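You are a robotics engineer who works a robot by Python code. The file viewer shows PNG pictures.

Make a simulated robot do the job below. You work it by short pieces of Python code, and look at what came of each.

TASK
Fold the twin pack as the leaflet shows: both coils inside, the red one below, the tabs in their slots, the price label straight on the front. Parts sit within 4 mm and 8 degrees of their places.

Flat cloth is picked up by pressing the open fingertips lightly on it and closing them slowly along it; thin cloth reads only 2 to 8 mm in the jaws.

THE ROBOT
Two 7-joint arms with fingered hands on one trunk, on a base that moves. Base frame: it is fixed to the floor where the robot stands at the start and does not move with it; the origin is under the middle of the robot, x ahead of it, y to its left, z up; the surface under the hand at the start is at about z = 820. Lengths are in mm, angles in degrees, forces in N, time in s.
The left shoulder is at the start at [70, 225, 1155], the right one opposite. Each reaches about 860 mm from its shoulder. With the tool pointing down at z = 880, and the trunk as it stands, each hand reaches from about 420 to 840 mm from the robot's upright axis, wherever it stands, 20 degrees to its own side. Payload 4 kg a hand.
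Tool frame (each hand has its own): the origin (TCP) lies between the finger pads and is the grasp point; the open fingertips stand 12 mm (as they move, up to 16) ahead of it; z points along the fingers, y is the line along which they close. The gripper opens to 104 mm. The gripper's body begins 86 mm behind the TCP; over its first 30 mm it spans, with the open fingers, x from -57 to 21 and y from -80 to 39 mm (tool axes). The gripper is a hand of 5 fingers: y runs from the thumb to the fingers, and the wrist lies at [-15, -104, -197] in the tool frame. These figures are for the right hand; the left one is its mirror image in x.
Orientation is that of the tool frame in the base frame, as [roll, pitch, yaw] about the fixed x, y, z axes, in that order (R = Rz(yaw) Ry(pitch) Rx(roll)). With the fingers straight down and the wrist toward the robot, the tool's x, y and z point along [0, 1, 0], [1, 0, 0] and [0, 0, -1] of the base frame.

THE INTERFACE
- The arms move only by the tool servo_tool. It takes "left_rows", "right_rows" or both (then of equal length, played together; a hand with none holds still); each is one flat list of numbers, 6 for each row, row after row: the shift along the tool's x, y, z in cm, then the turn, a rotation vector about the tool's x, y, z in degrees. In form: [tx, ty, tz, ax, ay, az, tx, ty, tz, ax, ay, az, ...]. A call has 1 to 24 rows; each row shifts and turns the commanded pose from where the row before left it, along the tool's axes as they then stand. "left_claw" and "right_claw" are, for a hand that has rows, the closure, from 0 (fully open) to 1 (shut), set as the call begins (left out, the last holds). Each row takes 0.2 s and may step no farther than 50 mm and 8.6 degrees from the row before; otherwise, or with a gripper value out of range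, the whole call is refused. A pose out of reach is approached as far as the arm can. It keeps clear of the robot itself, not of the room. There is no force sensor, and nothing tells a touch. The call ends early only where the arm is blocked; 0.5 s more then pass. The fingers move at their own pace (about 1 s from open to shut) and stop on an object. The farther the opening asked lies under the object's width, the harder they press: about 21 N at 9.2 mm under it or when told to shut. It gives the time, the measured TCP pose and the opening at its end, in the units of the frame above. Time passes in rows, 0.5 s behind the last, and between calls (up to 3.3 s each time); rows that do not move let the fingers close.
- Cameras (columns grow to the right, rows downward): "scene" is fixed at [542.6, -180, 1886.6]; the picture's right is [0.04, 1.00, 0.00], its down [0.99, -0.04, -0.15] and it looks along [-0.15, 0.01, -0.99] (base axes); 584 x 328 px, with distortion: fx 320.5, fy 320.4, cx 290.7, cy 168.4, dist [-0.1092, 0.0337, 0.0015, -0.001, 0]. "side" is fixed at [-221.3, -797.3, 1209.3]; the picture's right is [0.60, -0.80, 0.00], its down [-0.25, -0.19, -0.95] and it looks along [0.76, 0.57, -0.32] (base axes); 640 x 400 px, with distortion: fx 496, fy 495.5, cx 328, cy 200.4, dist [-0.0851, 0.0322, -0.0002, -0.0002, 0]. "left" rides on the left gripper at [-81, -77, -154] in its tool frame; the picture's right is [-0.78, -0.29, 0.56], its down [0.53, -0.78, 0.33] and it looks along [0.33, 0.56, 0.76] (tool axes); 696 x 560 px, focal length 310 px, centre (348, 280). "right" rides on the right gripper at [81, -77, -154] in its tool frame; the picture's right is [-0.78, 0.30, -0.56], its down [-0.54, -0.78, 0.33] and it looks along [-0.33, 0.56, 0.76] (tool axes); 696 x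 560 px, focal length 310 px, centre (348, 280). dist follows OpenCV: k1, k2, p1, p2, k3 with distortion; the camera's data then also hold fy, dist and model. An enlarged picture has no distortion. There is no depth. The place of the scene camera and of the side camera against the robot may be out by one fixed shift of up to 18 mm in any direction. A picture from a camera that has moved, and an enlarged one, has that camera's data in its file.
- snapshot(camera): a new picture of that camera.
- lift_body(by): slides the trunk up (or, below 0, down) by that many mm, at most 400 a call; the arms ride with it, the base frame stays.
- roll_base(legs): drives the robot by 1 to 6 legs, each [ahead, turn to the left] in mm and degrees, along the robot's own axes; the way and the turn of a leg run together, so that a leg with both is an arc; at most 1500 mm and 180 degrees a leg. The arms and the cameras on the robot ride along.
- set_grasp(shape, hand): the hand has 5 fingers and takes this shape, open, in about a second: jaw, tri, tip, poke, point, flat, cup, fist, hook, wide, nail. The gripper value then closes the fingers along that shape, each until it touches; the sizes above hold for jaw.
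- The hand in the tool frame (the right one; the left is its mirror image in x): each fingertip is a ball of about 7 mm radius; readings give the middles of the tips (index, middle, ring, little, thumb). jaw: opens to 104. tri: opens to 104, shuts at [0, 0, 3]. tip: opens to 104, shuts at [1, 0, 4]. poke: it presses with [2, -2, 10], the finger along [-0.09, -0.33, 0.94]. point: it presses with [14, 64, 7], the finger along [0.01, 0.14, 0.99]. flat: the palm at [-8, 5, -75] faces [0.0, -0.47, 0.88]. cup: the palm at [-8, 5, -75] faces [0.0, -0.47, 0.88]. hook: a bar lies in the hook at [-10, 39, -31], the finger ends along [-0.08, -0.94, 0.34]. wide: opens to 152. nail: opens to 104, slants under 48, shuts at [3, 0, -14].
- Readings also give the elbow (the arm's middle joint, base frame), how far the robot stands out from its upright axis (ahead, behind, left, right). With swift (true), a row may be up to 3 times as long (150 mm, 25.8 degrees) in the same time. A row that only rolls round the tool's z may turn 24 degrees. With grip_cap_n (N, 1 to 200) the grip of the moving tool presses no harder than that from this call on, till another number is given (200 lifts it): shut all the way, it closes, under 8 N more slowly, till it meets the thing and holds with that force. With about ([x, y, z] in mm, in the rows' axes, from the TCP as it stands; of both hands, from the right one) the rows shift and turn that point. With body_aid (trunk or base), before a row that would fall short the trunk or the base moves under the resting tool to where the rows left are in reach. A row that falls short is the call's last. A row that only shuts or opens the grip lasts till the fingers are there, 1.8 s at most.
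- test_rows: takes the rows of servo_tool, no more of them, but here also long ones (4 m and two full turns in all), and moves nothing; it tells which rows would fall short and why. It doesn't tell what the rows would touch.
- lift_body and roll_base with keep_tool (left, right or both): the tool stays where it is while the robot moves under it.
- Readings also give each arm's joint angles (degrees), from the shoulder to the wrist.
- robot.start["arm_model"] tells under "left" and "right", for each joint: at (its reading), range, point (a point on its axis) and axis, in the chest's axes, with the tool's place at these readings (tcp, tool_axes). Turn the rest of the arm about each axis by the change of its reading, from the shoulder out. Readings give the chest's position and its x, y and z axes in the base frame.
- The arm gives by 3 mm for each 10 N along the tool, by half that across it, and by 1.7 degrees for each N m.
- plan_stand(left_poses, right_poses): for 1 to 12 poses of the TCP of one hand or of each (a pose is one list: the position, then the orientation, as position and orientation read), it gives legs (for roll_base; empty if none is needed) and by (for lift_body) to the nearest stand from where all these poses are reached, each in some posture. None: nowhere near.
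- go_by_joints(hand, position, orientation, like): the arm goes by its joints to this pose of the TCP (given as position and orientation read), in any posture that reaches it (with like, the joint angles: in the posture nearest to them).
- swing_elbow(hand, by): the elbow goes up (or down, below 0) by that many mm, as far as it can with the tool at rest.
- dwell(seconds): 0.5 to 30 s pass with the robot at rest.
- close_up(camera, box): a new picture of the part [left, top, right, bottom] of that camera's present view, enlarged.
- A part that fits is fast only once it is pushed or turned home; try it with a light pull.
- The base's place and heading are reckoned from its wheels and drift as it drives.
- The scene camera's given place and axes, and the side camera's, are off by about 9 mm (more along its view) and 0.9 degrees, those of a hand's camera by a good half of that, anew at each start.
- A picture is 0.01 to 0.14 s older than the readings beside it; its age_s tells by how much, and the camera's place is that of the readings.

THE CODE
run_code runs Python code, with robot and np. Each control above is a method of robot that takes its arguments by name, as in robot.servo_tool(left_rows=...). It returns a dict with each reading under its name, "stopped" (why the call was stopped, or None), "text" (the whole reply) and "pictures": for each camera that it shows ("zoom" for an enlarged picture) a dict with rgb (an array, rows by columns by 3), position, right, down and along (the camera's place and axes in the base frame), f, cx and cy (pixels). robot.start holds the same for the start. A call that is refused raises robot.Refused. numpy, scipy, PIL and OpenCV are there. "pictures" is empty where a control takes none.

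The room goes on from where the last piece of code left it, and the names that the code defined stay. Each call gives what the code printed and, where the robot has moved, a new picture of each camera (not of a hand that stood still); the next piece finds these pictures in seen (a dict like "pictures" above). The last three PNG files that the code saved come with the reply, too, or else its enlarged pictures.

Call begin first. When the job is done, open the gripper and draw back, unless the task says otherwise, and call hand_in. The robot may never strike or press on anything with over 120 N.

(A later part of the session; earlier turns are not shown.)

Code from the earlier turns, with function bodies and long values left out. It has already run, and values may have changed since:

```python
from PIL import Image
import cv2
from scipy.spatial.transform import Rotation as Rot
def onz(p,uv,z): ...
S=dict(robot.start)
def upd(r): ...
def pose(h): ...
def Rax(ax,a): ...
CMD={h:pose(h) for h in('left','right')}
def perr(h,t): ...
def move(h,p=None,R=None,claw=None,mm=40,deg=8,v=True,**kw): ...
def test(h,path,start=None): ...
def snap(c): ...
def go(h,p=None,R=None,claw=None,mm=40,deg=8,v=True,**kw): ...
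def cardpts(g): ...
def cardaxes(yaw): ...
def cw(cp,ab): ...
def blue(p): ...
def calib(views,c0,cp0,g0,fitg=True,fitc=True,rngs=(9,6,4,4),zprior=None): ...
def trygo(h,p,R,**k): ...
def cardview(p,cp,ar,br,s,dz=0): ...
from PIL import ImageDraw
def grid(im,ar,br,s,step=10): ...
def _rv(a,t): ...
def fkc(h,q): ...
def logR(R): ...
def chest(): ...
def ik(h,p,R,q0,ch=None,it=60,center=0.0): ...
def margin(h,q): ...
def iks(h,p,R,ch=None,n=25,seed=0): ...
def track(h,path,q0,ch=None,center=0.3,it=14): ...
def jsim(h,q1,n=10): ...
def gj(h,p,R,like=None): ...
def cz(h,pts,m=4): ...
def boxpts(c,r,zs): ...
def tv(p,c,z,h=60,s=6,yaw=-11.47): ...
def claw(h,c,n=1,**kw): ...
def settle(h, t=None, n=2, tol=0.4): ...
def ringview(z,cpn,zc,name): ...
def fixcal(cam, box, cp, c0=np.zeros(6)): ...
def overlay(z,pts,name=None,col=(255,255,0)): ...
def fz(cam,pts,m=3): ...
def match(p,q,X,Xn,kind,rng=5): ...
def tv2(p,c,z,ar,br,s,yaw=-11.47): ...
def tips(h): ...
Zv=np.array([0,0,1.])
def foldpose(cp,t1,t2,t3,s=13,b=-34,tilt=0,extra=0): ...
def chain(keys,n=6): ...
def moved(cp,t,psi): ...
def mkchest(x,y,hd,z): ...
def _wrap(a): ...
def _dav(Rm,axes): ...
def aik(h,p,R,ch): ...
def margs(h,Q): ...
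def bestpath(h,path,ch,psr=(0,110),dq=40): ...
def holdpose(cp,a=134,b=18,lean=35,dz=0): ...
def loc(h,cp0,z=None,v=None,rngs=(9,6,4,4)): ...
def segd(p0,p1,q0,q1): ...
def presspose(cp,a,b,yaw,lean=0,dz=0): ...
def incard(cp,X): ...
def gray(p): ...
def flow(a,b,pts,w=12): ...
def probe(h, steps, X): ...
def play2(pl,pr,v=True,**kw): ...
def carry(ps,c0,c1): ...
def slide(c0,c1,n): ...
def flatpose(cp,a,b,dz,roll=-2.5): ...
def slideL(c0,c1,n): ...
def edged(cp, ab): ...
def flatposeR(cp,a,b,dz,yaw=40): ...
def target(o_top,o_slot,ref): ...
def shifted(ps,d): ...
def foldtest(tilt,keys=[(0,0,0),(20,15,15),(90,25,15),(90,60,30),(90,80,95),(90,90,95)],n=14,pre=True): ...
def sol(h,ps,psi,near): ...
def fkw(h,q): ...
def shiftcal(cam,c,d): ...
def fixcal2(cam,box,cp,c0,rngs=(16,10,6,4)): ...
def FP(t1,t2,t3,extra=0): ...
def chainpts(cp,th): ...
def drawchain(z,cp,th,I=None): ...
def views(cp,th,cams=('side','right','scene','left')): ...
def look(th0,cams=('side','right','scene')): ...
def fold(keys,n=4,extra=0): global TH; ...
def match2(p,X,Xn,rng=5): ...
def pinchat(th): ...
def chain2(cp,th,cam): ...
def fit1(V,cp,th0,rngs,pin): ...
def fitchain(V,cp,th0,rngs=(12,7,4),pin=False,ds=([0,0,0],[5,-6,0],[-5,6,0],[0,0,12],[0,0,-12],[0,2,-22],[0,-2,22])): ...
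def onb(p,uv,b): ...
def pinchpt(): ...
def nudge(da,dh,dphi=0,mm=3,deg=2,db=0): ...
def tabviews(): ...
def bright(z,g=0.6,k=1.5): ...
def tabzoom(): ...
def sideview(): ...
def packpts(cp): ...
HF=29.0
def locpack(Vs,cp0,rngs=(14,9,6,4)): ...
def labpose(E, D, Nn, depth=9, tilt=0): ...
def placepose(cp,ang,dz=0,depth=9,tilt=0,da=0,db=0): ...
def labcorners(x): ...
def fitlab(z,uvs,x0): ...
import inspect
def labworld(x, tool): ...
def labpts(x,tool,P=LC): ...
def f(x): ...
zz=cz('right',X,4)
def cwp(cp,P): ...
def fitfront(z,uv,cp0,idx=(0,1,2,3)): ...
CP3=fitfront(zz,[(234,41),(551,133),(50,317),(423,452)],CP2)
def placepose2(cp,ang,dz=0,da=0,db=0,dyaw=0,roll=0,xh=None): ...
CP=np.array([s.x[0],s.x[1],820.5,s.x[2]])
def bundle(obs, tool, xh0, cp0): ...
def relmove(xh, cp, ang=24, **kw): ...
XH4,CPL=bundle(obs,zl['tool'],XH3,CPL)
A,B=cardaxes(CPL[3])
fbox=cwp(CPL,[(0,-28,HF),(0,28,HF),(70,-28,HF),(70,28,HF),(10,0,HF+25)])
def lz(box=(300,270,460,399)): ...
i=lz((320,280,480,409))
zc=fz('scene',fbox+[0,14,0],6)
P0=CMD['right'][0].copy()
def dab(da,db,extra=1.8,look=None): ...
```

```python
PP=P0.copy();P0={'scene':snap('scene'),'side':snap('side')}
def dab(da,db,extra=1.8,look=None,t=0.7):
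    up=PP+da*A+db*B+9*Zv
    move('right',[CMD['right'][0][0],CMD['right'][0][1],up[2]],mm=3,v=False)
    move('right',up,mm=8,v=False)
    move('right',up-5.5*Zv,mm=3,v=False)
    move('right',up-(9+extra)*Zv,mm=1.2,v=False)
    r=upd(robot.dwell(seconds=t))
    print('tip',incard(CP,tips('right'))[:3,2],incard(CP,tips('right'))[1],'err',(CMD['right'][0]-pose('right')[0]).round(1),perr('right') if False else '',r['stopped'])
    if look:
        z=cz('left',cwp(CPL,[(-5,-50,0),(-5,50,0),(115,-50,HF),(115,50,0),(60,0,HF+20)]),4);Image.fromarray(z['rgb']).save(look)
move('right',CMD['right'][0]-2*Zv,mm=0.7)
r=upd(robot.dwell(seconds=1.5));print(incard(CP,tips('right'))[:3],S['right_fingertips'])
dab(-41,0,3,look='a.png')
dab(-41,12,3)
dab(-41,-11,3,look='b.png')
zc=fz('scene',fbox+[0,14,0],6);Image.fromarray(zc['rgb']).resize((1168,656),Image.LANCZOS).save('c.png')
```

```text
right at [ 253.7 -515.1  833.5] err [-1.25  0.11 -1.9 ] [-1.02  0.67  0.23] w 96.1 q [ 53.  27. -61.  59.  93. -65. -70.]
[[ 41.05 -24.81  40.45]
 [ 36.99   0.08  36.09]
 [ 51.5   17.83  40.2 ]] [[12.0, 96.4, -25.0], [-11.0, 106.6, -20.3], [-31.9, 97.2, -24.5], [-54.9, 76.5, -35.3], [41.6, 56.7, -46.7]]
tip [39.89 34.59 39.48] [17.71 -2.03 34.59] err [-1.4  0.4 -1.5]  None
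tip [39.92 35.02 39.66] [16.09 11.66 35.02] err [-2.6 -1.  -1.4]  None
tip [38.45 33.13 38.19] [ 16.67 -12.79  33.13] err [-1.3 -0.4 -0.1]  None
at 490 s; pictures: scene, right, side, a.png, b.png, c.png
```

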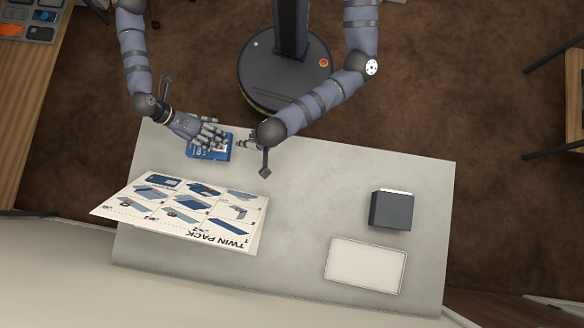

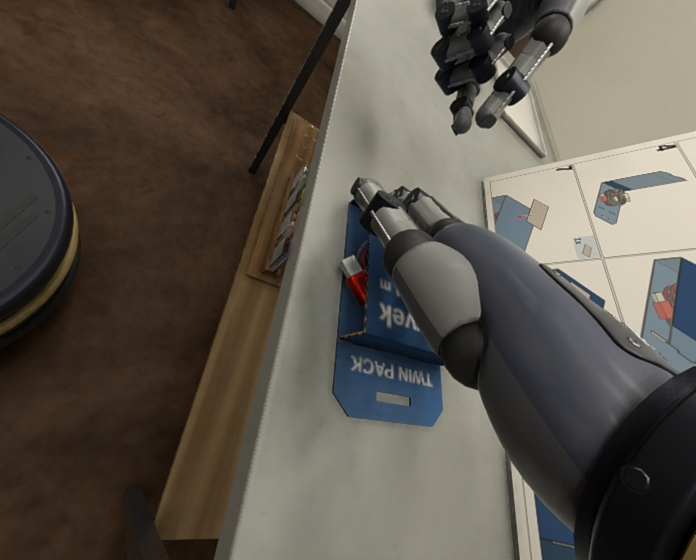

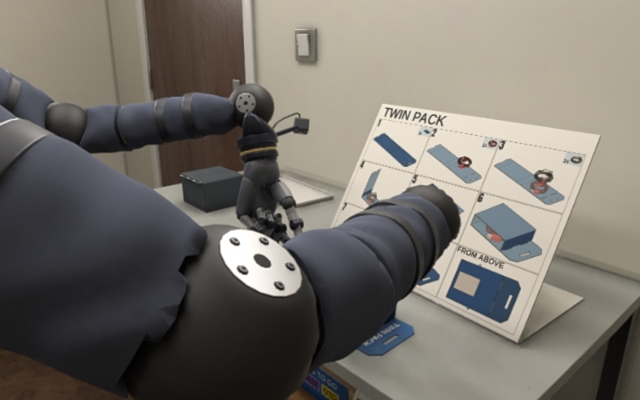

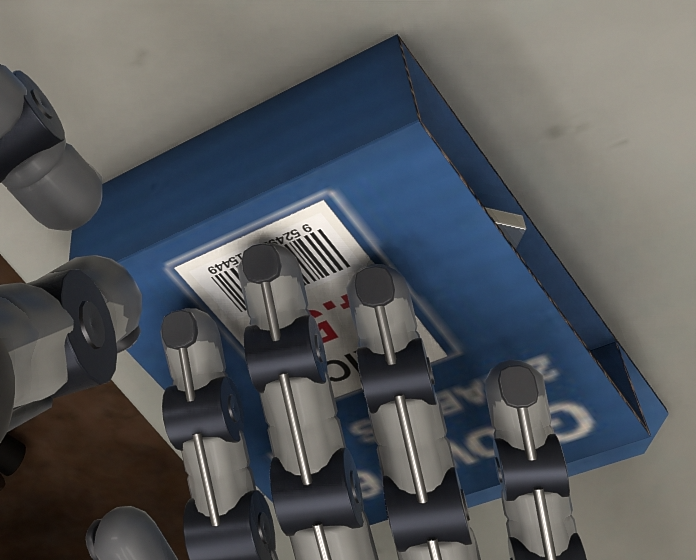

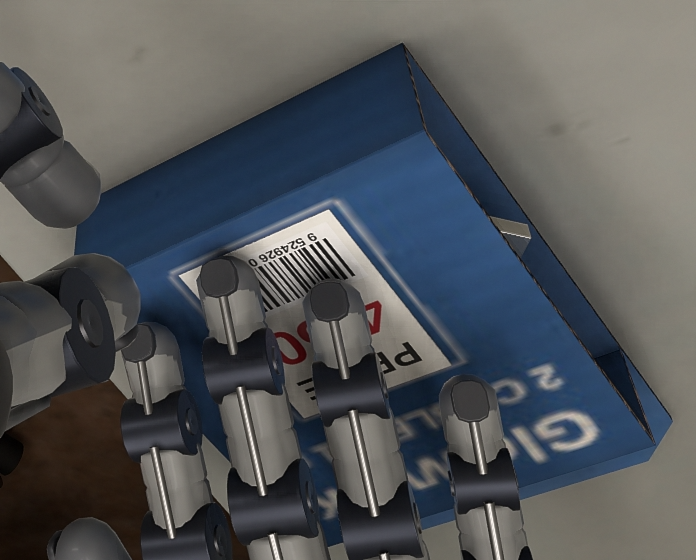

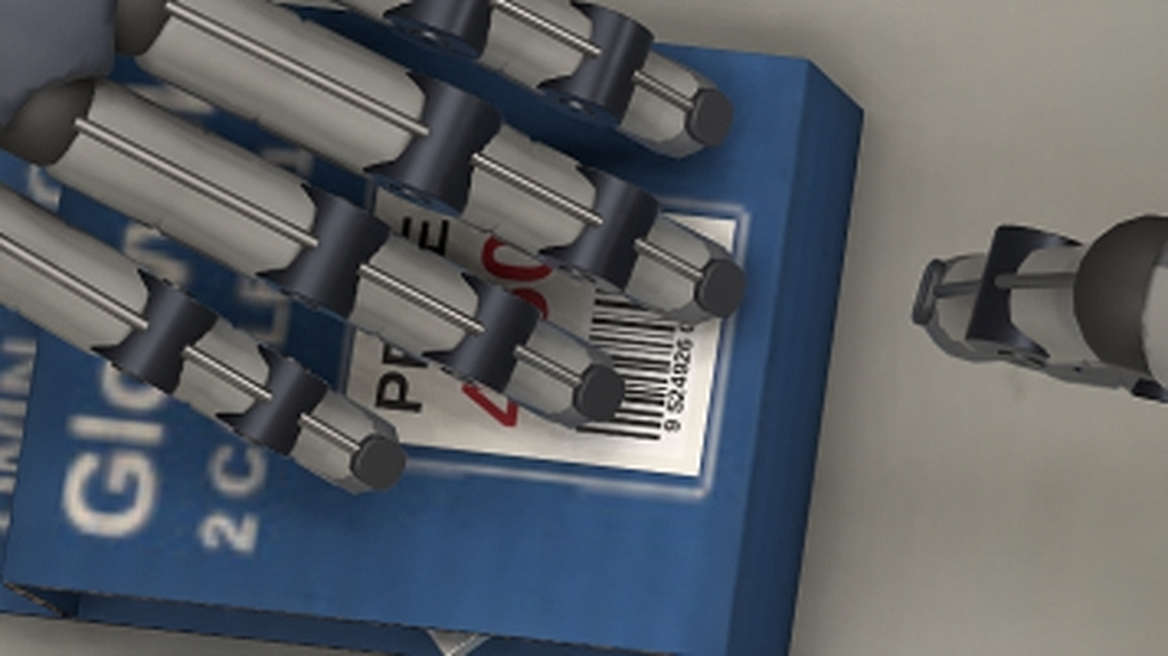

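```python
def dab(da,db,extra=1.8,look=None,t=0.7):
    up=PP+da*A+db*B+9*Zv
    c=CMD['right'][0]
    if c[2]<up[2]-1:
        move('right',[c[0],c[1],PP[2]+4],mm=1,v=False)
        move('right',[c[0],c[1],up[2]],mm=3,v=False)
    move('right',up,mm=8,v=False)
    move('right',up-5.5*Zv,mm=3,v=False)
    move('right',up-(9+extra)*Zv,mm=1.0,v=False)
    r=upd(robot.dwell(seconds=t))
    print('tip',incard(CP,tips('right'))[1],'err',(CMD['right'][0]-pose('right')[0]).round(1),r['stopped'])
    if look:
        z=cz('left',cwp(CPL,[(0,-55,0),(0,50,0),(125,-55,HF),(125,50,0),(60,0,HF+20)]),4);Image.fromarray(z['rgb']).save(look)
dab(3,-15,2.5,look='a.png')
dab(3,9,2.5,look='b.png')
zc=fz('scene',fbox+[0,10,0],12);Image.fromarray(zc['rgb']).resize((1168,656),Image.LANCZOS).save('c.png')
```

```text
tip [ 62.43 -16.31  36.04] err [-0.5  1.8 -2.5] None
tip [62.33  8.   35.4 ] err [-1.3  1.3  0.6] None
at 504 s; pictures: scene, right, side, a.png, b.png, c.png
```

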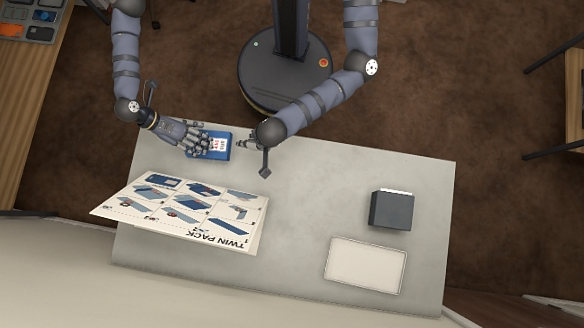

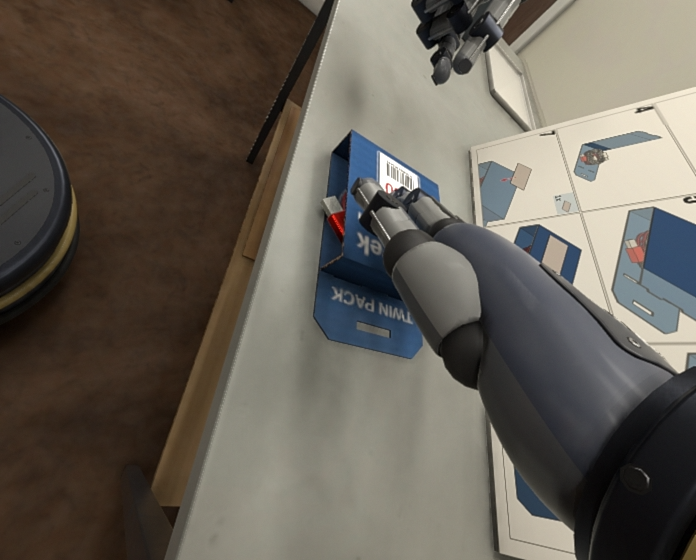

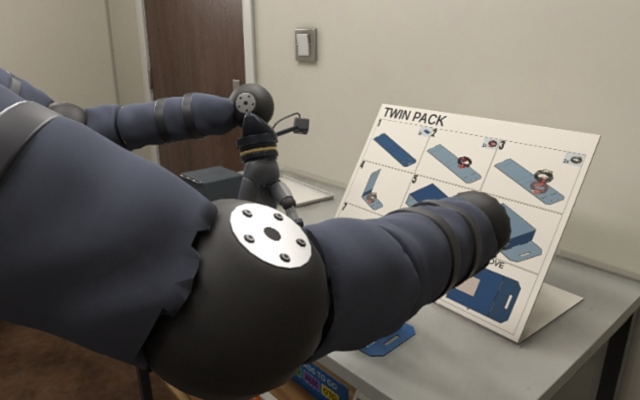

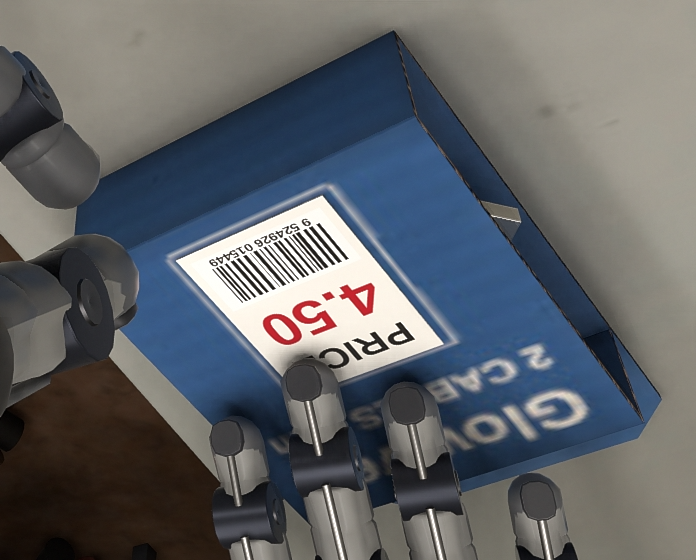

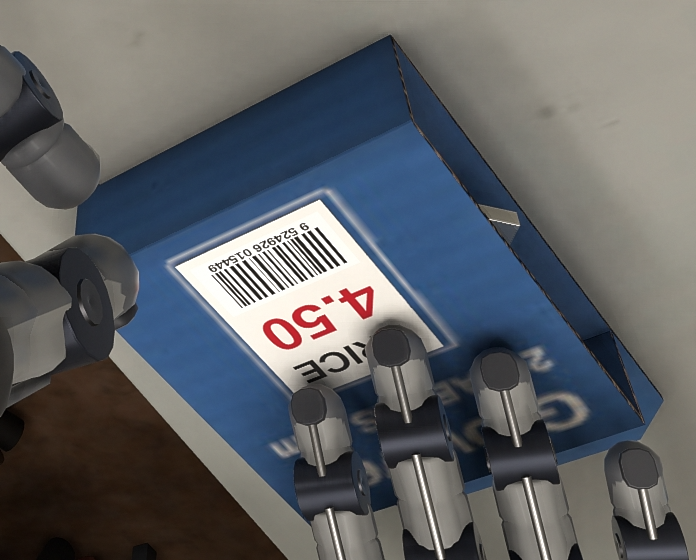

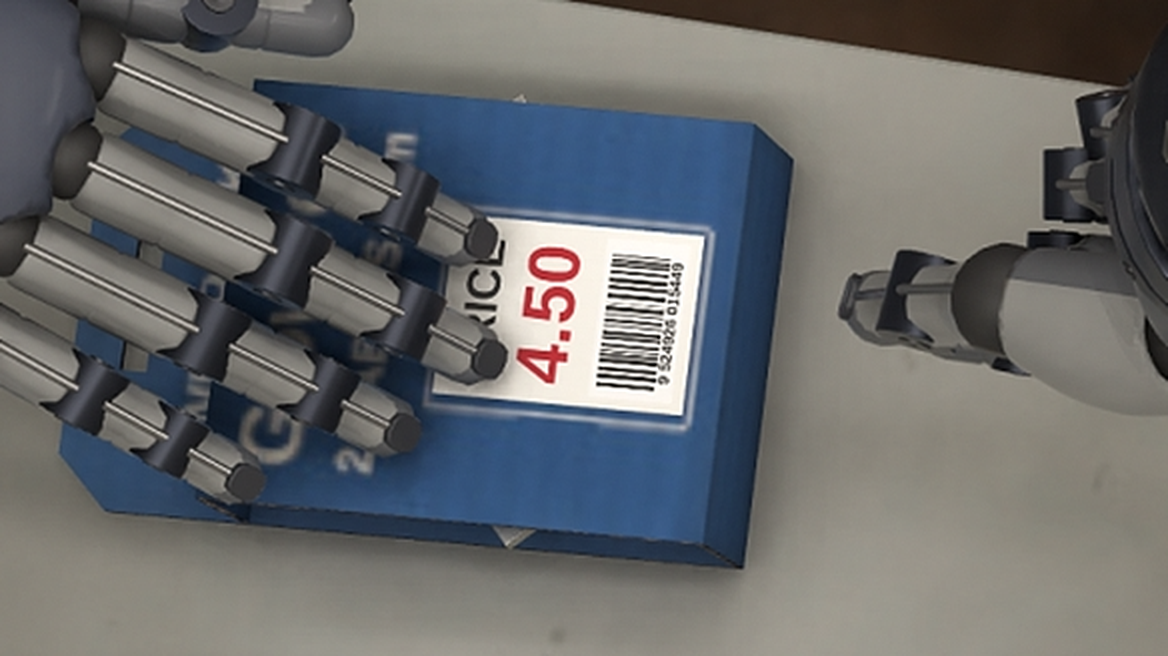

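```python
c=CMD['right'][0].copy()
move('right',[c[0],c[1],PP[2]+4],mm=1,v=False)
move('right',[c[0],c[1],PP[2]+20],mm=4,v=False)
go('right',*flatposeR(CP,150,-10,HF+75,75),mm=15)
r=upd(robot.set_grasp(shape='tip',hand='right'));claw('right',0.7,3)
pv=presspose(CP,195,-5,0,50,75);print(pv[0],test('right',[pv]))
go('right',*pv,mm=15,deg=6)
r=upd(robot.dwell(seconds=0.6))
big=cwp(CP,[(a,b,h) for a in(-2,160) for b in(-56,48) for h in(0,HF)])
zr=cz('right',big,3);Image.fromarray(zr['rgb']).save('a.png')
zl=cz('left',big,3);Image.fromarray(zl['rgb']).save('b.png')
zc=fz('scene',big+[0,14,0],2);Image.fromarray(zc['rgb']).resize((1168,656),Image.LANCZOS).save('c.png')
```

```text
right at [ 229.  -626.7  908.6] err [-0.57  0.58  3.  ] [-0.23  0.21 -0.37] w 96.1 q [ 60.  37. -57.  58.  99. -78. -76.]
[ 278.03 -579.46  904.75] every row is in reach
right fingertips at the last pose, as now bent (base frame): [[301.0, -581.0, 901.0], [268.0, -621.0, 927.0], [262.0, -637.0, 919.0], [259.0, -649.0, 915.0], [255.0, -575.0, 901.0]]
right at [ 278.3 -580.1  903.4] err [-0.27  0.64  1.35] [-0.28  0.17 -0.02] w 31.8 q [ 45.  39. -51.  63. 112. -44.  -6.]
at 516 s; pictures: scene, right, side, a.png, b.png, c.png
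```

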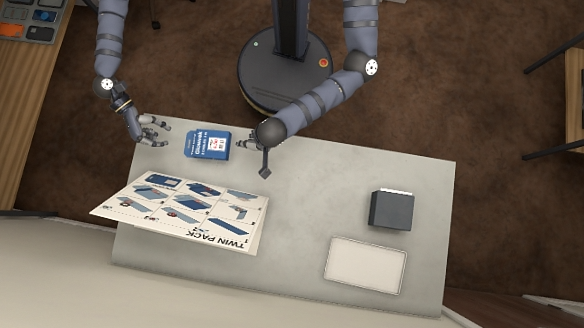

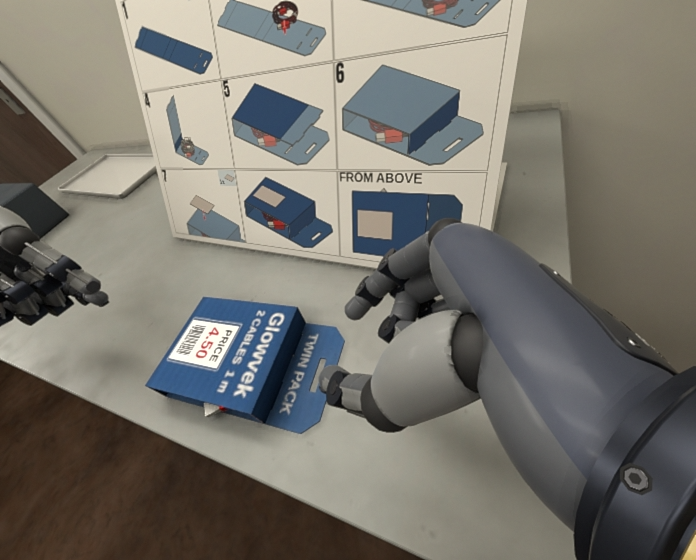

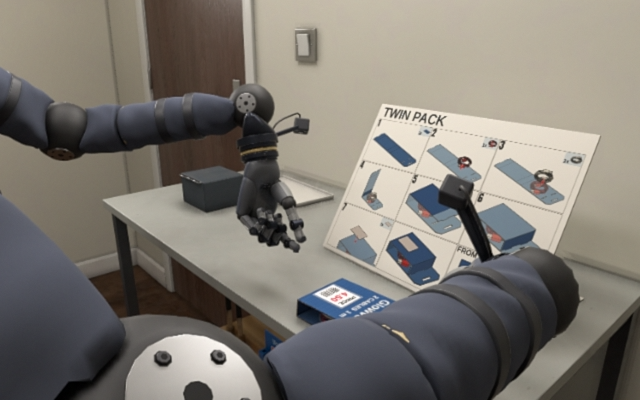

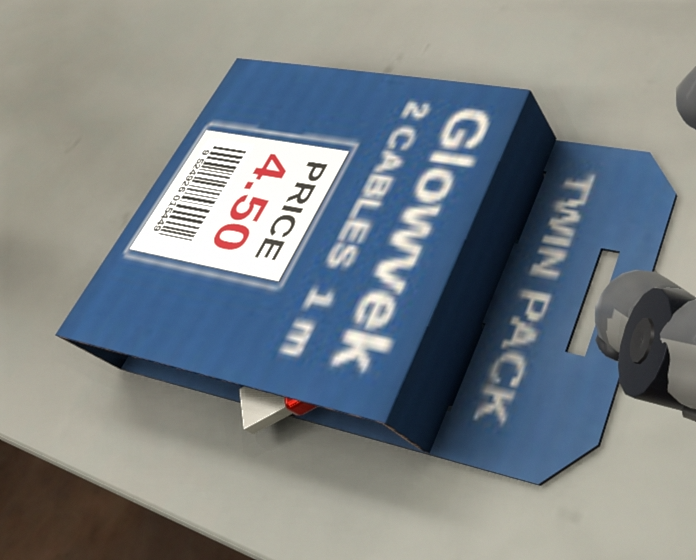

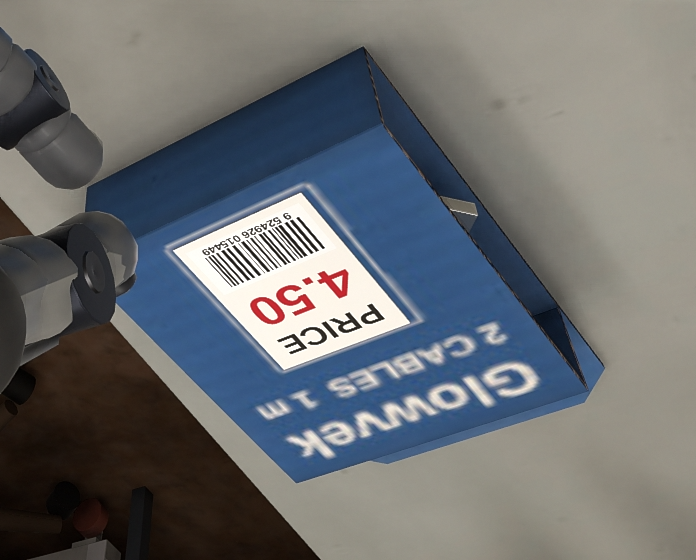

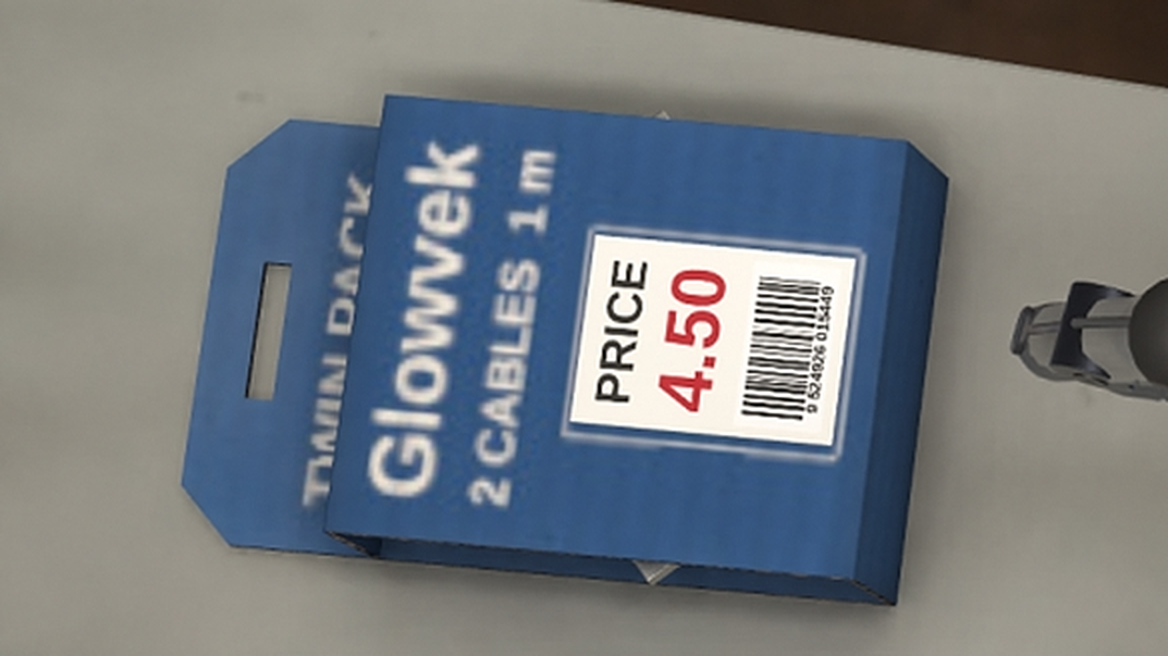

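```python
H=cv2.getPerspectiveTransform(np.float32([(386,95),(907,141),(855,578),(326,530)]),np.float32([(110.75,-46.8),(-.75,-46.8),(-.75,46.8),(110.75,46.8)]))
L=cv2.perspectiveTransform(np.float32([[(596,235),(856,259),(833,446),(570,422)]]),H)[0]
F=cv2.perspectiveTransform(np.float32([[(590,226),(863,250),(837,459),(564,435)]]),H)[0]
print(L,L.mean(0),'frame',F.mean(0),'turn',np.degrees(np.arctan2(*((L[0]-L[1])+(L[3]-L[2]))[::-1])))
CPF=fitfront(zr,[(238,59),(528,90),(56,334),(384,423)],CP)
tb=cwp(CPF,[(a,b,h) for a in(105,122) for b in(-48,48) for h in(0,14)])
zt=cz('right',tb,2);Image.fromarray(np.clip(255*(zt['rgb']/255.)**0.55,0,255).astype(np.uint8)).save('a.png')
# plug corners: triangulate
print('near plug',incard(CPF,onz(zr,np.array([[243,431]]),CPF[2]+1.5)))
# the leaflet's top view
zf=robot.close_up(camera='right',box=[335,165,485,270])['pictures']['zoom'];Image.fromarray(zf['rgb']).save('b.png')
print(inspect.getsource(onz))
```

```text
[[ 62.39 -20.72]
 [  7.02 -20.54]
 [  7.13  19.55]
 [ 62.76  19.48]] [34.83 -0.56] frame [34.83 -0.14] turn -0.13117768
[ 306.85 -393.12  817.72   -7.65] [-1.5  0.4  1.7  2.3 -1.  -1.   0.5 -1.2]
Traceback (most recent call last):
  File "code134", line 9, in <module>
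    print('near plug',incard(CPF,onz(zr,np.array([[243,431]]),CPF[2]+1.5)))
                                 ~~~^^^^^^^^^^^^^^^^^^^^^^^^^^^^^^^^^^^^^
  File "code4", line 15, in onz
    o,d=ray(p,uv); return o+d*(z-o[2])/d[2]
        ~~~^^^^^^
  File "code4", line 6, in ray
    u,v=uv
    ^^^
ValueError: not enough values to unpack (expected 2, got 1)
at 516 s; pictures: a.png
```

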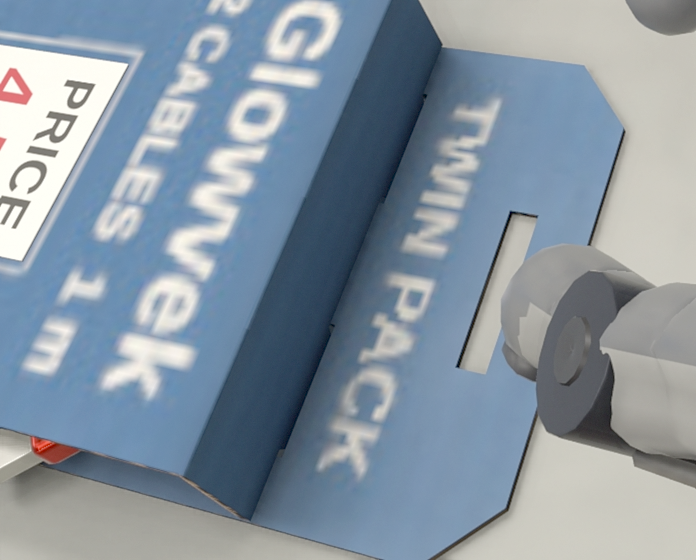

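```python
for h in (1,3,5): print('near plug corner if at height',h,incard(CPF,onz(zr,(243,431),CPF[2]+h)))
print('before the label',[incard(CP3,onz(zz,(248,429),CP3[2]+h)) for h in (1,3,5)])
zf=robot.close_up(camera='right',box=[335,165,485,280])['pictures']['zoom'];Image.fromarray(zf['rgb']).save('b.png')
zs=robot.close_up(camera='left',box=[560,330,696,500])['pictures']['zoom'];Image.fromarray(zs['rgb']).save('a.png')
Image.fromarray(snap('left')['rgb']).save('c.png')
```

```text
near plug corner if at height 1 [ 50.81 -53.89   1.  ]
near plug corner if at height 3 [ 52.48 -54.1    3.  ]
near plug corner if at height 5 [ 54.16 -54.31   5.  ]
before the label [array([ 54.5 , -53.84,   1.  ]), array([ 55.3 , -53.96,   3.  ]), array([ 56.09, -54.08,   5.  ])]
at 516 s; pictures: b.png, a.png, c.png
```

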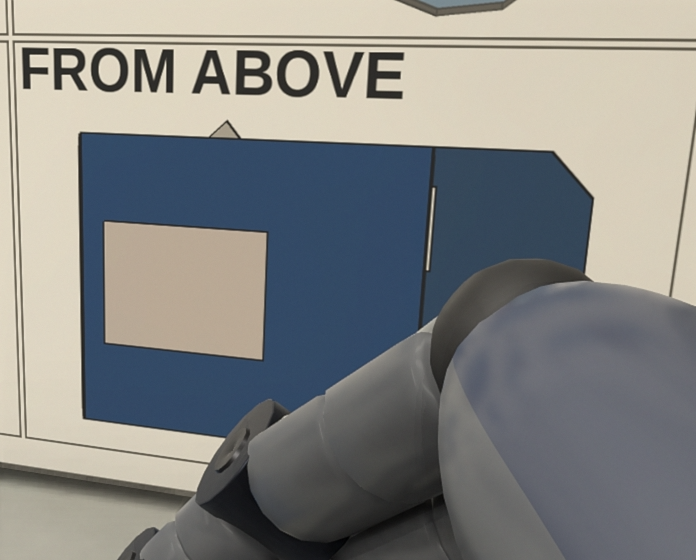

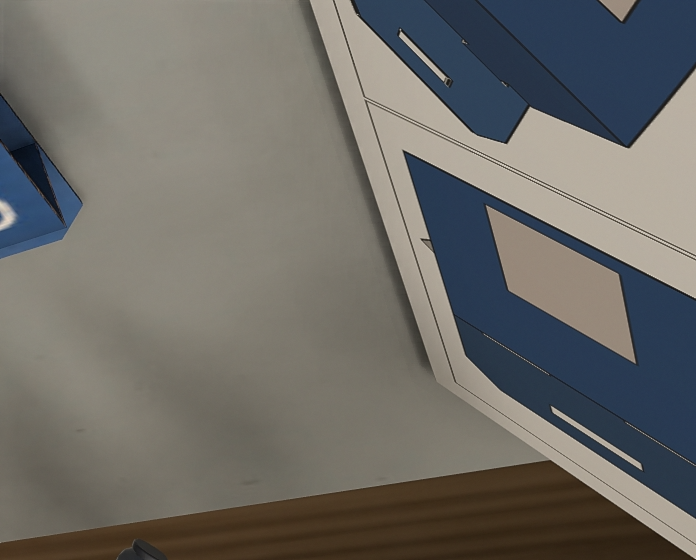

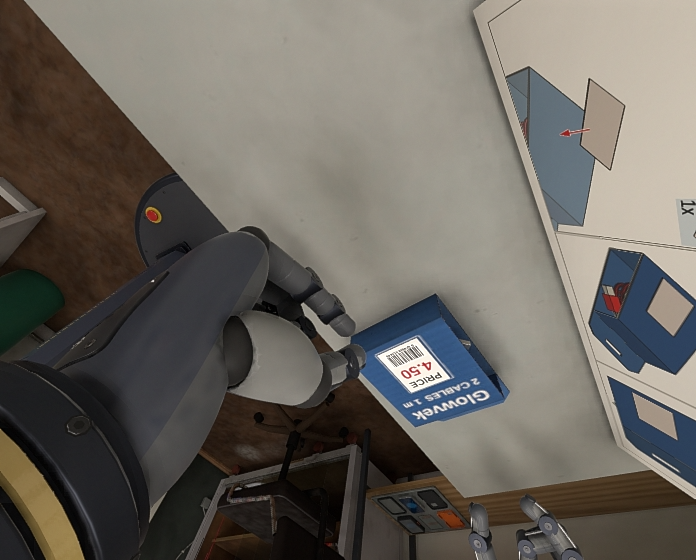

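```python
cpl=fitfront(zl,[(383,123),(586,387),(296,483)],CPL,idx=(0,1,3))
zc2=dict(zc)
cps=fitfront(zc,np.array([(855,578),(326,530),(907,141),(386,95)])/2,CPL)
zb=cz('left',cwp(cpl,[(a,b,h) for a in(35,60) for b in(44,56) for h in(10,29)]),2);Image.fromarray(zb['rgb']).save('a.png')
for h in (16,19,22,25):
    print(h,incard(cpl,onz(zl,(475,203),cpl[2]+h)),incard(cps,onz(zc,(653/2,580/2),cps[2]+h)))
# leaflet
Hh=cv2.getPerspectiveTransform(np.float32([(104,221),(268,232),(263,360),(105,343)]),np.float32([(6.8,20),(61.8,20),(61.8,-20),(6.8,-20)]))
print(cv2.perspectiveTransform(np.float32([[(227,121),(80,132),(433,147),(84,418)]]),Hh)[0])
```

```text
[ 305.87 -398.12  818.15   -8.02] [-0.9 -0.4  0.5  2.6  0.6 -2.4]
[ 307.41 -386.3   815.19   -7.36] [-0.1 -0.6 -0.4 -0.2  0.7  0.3 -0.3  0.5]
16 [45.29 49.8  16.  ] [44.64 49.24 16.  ]
19 [42.55 50.59 19.  ] [43.83 49.71 19.  ]
22 [39.81 51.38 22.  ] [43.02 50.17 22.  ]
25 [37.07 52.17 25.  ] [42.2  50.64 25.  ]
[[ 47.66  51.96]
 [ -1.29  47.19]
 [109.35  46.74]
 [ -1.37 -47.09]]
at 516 s; pictures: a.png
```

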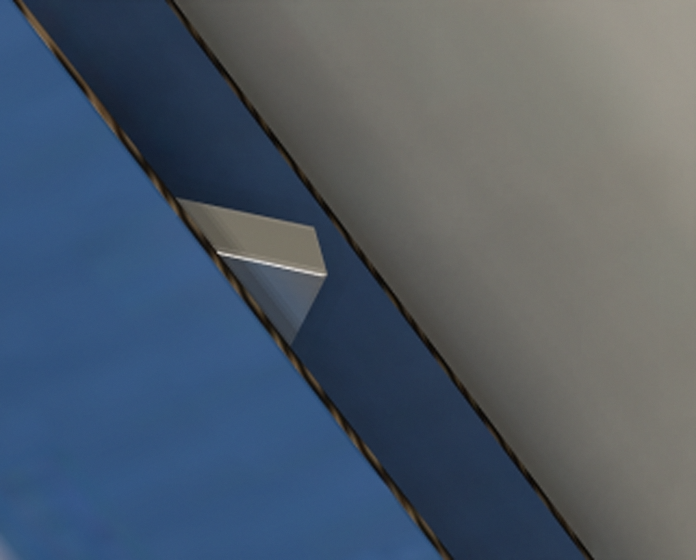

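```python
import types
names=[k for k,v in globals().items() if isinstance(v,dict) and 'rgb' in v and k not in('_',)]
W=348;Hh_=280
sheet=Image.new('RGB',(W*6,Hh_*((len(names)+5)//6)))
for n,k in enumerate(names):
    I=Image.fromarray(np.asarray(globals()[k]['rgb']));I.thumbnail((W,Hh_));ImageDraw.Draw(I).text((4,4),k,fill=(255,255,0));sheet.paste(I,(W*(n%6),Hh_*(n//6)))
sheet.save('a.png')
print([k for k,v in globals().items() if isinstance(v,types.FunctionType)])
for k,v in list(globals().items()):
    if isinstance(v,(np.ndarray,list,tuple)) and not k.startswith('_'):
        try:
            a_=np.array(v,float)
            if a_.size<=8 and a_.ndim==1: print(k,a_)
        except Exception: pass
```

```text
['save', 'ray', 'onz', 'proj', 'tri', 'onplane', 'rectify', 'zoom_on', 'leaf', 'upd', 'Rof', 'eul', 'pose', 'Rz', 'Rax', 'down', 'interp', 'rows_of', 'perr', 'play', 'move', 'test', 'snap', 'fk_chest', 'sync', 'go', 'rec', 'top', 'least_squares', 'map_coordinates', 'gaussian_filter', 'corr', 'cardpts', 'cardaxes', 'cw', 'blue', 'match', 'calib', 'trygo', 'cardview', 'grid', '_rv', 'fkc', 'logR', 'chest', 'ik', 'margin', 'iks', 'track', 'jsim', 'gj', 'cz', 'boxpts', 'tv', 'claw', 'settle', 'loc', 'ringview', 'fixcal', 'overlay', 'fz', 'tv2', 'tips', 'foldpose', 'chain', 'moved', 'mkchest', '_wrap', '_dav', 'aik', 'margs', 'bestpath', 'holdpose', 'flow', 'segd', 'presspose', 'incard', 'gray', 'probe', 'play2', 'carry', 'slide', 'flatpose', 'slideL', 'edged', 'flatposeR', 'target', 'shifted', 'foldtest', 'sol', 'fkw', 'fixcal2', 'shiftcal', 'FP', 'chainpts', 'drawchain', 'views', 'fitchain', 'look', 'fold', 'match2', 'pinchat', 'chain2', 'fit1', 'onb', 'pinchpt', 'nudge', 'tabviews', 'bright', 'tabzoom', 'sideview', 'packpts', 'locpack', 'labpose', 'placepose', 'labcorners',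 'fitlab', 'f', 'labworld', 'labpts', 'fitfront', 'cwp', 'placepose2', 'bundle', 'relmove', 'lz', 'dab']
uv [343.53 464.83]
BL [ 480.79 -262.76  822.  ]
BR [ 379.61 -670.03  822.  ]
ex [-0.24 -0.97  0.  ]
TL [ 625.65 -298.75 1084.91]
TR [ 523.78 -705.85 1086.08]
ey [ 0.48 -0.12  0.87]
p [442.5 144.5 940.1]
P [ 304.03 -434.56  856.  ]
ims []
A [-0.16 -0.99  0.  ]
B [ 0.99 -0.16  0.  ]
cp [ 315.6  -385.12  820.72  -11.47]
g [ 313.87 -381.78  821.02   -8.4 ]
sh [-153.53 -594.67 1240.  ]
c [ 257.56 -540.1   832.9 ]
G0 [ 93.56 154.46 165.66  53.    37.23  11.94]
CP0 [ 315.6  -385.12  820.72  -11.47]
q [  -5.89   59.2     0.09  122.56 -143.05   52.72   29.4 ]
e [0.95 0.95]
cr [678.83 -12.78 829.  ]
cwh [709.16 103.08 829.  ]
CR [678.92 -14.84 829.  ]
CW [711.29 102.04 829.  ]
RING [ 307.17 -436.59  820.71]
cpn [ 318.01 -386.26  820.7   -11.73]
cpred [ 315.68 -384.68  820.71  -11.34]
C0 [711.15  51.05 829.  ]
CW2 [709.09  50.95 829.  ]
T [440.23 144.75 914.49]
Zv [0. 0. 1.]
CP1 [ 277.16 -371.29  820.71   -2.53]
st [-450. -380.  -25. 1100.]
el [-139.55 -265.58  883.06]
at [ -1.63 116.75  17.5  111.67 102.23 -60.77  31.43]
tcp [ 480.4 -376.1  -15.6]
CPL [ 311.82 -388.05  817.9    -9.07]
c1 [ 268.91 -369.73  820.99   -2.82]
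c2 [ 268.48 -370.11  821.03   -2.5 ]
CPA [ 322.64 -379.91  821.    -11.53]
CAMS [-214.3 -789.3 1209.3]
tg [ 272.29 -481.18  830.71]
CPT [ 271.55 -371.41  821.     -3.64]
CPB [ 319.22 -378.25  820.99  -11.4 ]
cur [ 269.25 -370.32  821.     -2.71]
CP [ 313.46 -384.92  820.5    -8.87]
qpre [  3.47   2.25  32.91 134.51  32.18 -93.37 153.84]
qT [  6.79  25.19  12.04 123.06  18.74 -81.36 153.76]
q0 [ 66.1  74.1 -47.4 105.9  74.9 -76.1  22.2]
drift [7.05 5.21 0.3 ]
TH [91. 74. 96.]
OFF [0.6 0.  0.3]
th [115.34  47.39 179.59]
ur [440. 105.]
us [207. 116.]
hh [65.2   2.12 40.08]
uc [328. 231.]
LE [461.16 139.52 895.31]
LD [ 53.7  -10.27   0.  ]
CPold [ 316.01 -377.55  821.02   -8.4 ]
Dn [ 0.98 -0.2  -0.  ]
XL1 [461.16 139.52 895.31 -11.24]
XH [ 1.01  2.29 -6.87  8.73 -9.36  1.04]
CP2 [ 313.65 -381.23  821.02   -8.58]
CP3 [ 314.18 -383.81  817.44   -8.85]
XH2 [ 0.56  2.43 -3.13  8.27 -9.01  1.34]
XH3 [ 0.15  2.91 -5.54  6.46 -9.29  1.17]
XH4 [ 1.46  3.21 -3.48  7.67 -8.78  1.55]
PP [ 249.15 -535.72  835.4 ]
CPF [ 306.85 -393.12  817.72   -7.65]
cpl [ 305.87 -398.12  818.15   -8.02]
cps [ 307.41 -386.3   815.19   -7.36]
at 516 s; pictures: none, as the robot has not moved
```

View /tmp/a.png

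```text
The path /tmp/a.png does not exist. Please provide a valid path.
```

```python
print(sheet.size,names)
sheet.crop((0,0,sheet.size[0]//2,sheet.size[1]//2)).save('a.png')
sheet.crop((sheet.size[0]//2,0,sheet.size[0],sheet.size[1]//2)).save('b.png')
sheet.crop((0,sheet.size[1]//2,sheet.size[0],sheet.size[1])).resize((1392,sheet.size[1]//3)).save('c.png')
```

```text
(2088, 2240) ['sc', 'sd', 'z', 'zl', 'zr1', 'zw1', 'zr2', 'zw2', 'zred', 'zs', 'zd', 'z1', 'z2', 'i', 'za', 'vl', 'vr', 'pl', 'zr', 'sdv', 'zs2', 'zr3', 'zs3', 'zb', 's0', 'r0', 's1', 'r1', 's2', 'r2', 'l0', 'zl_', 'zc_', 'z0', 'zc', 'zL0', 'zz', 'zl_hov', 'zc_hov', 'i0', 'i1', 'i2', 'prev', 'zt', 'zf', 'zc2']
at 516 s; pictures: a.png, b.png, c.png
```

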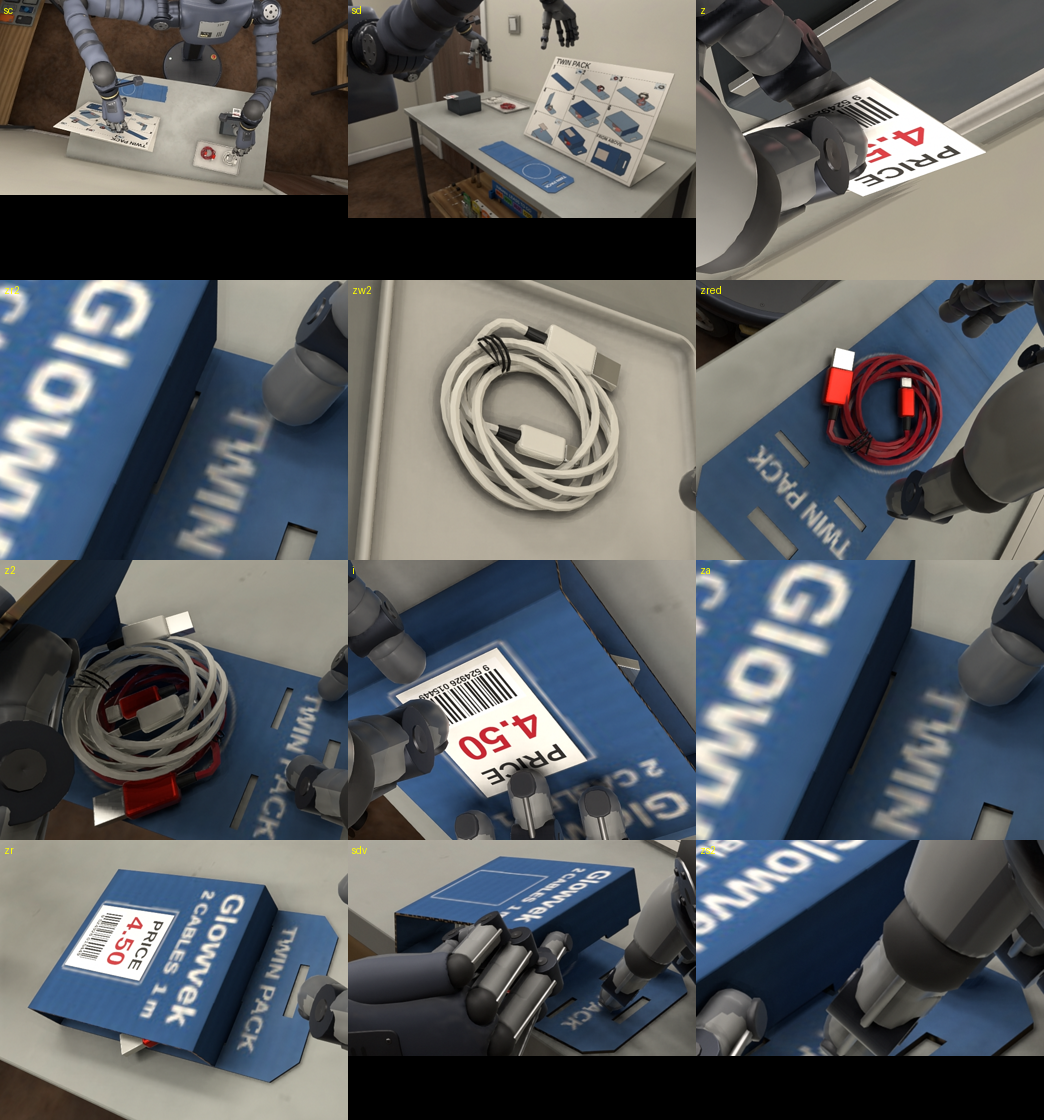

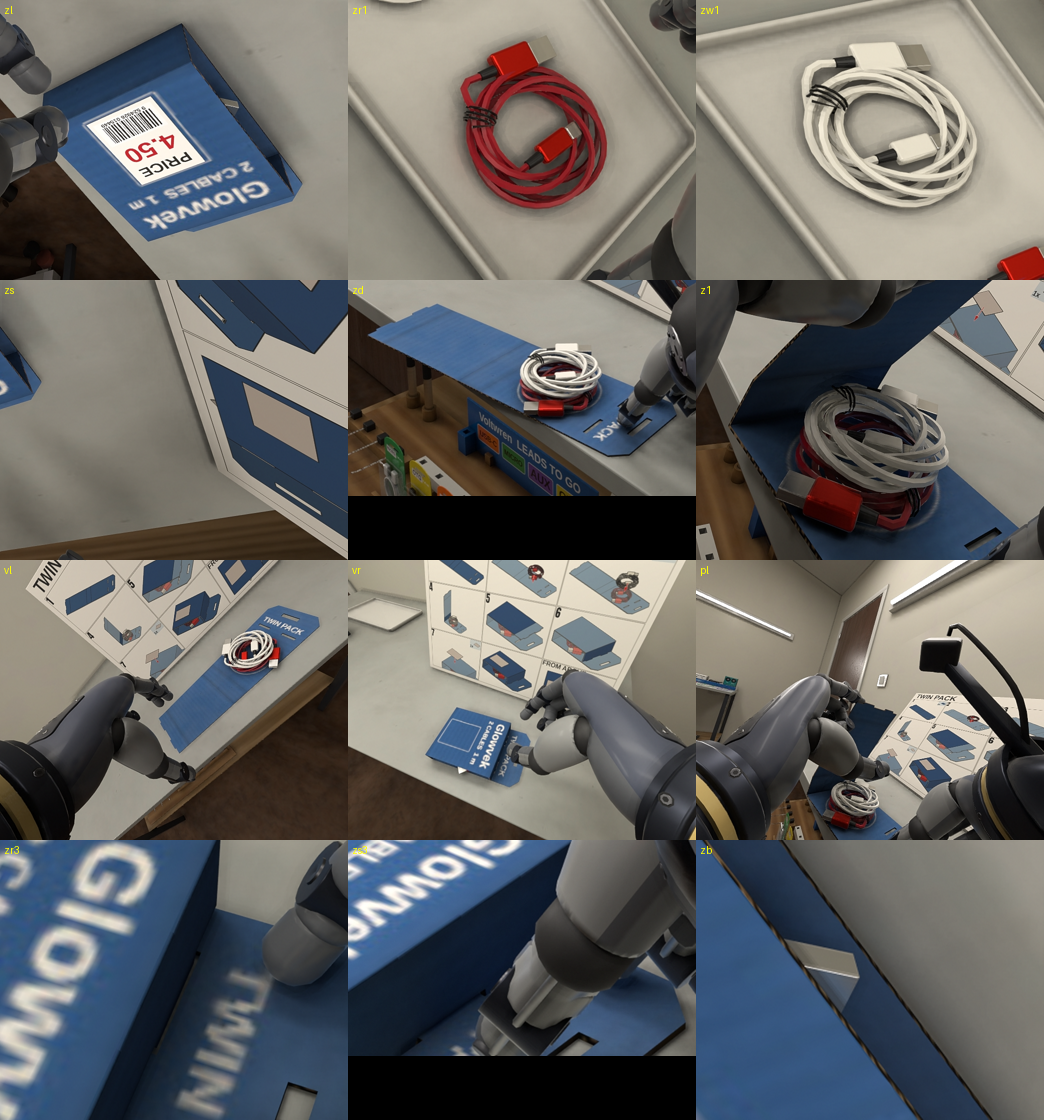

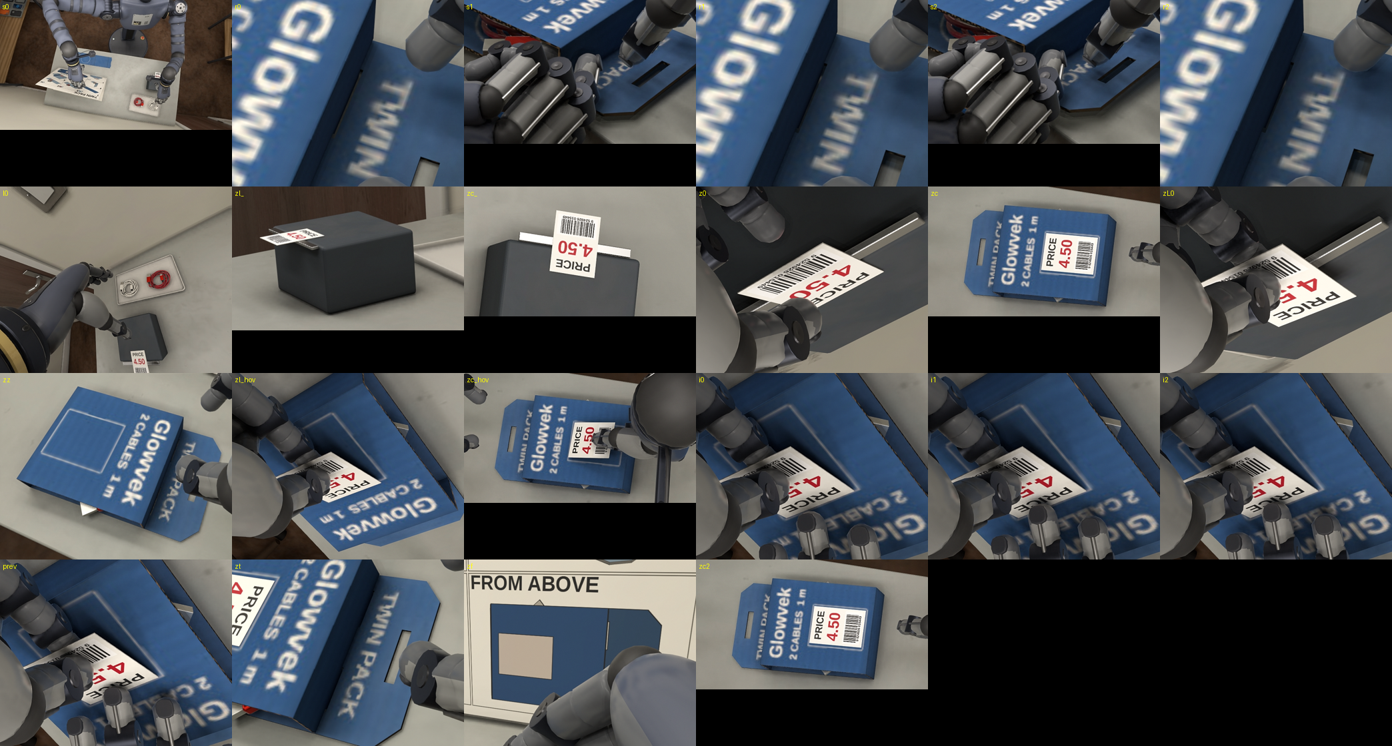

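```python
def camtool(hand,pos,along,up=Zv,roll=0):
    sx=1 if hand=='right' else -1
    cpos=np.array([81*sx,-77,-154.])
    if hand=='right': M=np.array([[-0.78,0.30,-0.56],[-0.54,-0.78,0.33],[-0.33,0.56,0.76]]).T
    else: M=np.array([[-0.78,-0.29,0.56],[0.53,-0.78,0.33],[0.33,0.56,0.76]]).T
    U,_,Vt=np.linalg.svd(M);M=U@Vt
    z=np.array(along,float);z/=np.linalg.norm(z);x=np.cross(z,up);x/=np.linalg.norm(x);y=np.cross(z,x)
    W=np.stack([x,y,z],1)@Rax([0,0,1],roll);R=W@M.T
    return np.array(pos)-R@cpos,R
CPN=np.array([306.6,-394.5,820.5,-7.7]);A,B=cardaxes(CPN[3])
def lowview(a,b,h,yaw,pit):
    d=np.cos(np.radians(pit))*(np.cos(np.radians(yaw))*B+np.sin(np.radians(yaw))*A)+np.sin(np.radians(pit))*Zv
    return camtool('right',cwp(CPN,(a,b,h))[0],d)
hb=np.array([[x,y,z] for x in(-58,24) for y in(-68,65) for z in(-129,10)])
for v in [(53,-240,40,25,20),(53,-240,60,25,15),(53,-230,45,28,22)]:
    ps=lowview(*v);print(v,incard(CPN,ps[0]),Rot.from_matrix(ps[1]).as_euler('xyz',degrees=True))
    print(incard(CPN,ps[0]+hb@ps[1].T).round(0).tolist(),'wrist',incard(CPN,ps[0]+ps[1]@[-15,-104,-197]))
    print(test('right',[shifted(CMD['right'],[-20,0,30]),shifted(ps,[-10,0,20]),ps]))
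```

```text
(53, -240, 40, 25, 20) [132.36 -69.86  71.01] [ 93.23 -23.07  89.93]
[[179.0, -197.0, -8.0], [158.0, -60.0, -15.0], [230.0, -183.0, 115.0], [208.0, -46.0, 107.0], [105.0, -207.0, 25.0], [83.0, -70.0, 17.0], [155.0, -193.0, 147.0], [134.0, -56.0, 140.0]] wrist [ 136.91 -273.6   -20.2 ]
every row is in reach
right fingertips at the last pose, as now bent (base frame): [[225.0, -526.0, 911.0], [172.0, -524.0, 885.0], [164.0, -539.0, 876.0], [157.0, -549.0, 871.0], [221.0, -508.0, 868.0]]
(53, -240, 60, 25, 15) [133.2  -68.06  74.53] [ 97.9 -25.7  88. ]
[[177.0, -201.0, 5.0], [155.0, -65.0, -13.0], [232.0, -178.0, 123.0], [211.0, -41.0, 106.0], [104.0, -209.0, 40.0], [82.0, -73.0, 23.0], [159.0, -185.0, 159.0], [137.0, -49.0, 142.0]] wrist [ 134.68 -278.37   -0.41]
every row is in reach
right fingertips at the last pose, as now bent (base frame): [[228.0, -528.0, 913.0], [174.0, -525.0, 892.0], [165.0, -539.0, 883.0], [158.0, -549.0, 878.0], [221.0, -508.0, 872.0]]
(53, -230, 45, 28, 22) [140.59 -65.3   82.54] [ 91.41 -21.99  87.63]
[[182.0, -193.0, 1.0], [168.0, -54.0, -2.0], [231.0, -185.0, 124.0], [217.0, -47.0, 121.0], [106.0, -200.0, 31.0], [92.0, -61.0, 28.0], [156.0, -192.0, 155.0], [141.0, -54.0, 152.0]] wrist [ 136.02 -266.1   -14.99]
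every row is in reach
right fingertips at the last pose, as now bent (base frame): [[227.0, -535.0, 923.0], [176.0, -531.0, 896.0], [167.0, -545.0, 887.0], [160.0, -555.0, 882.0], [226.0, -517.0, 879.0]]
at 516 s; pictures: scene, side
```

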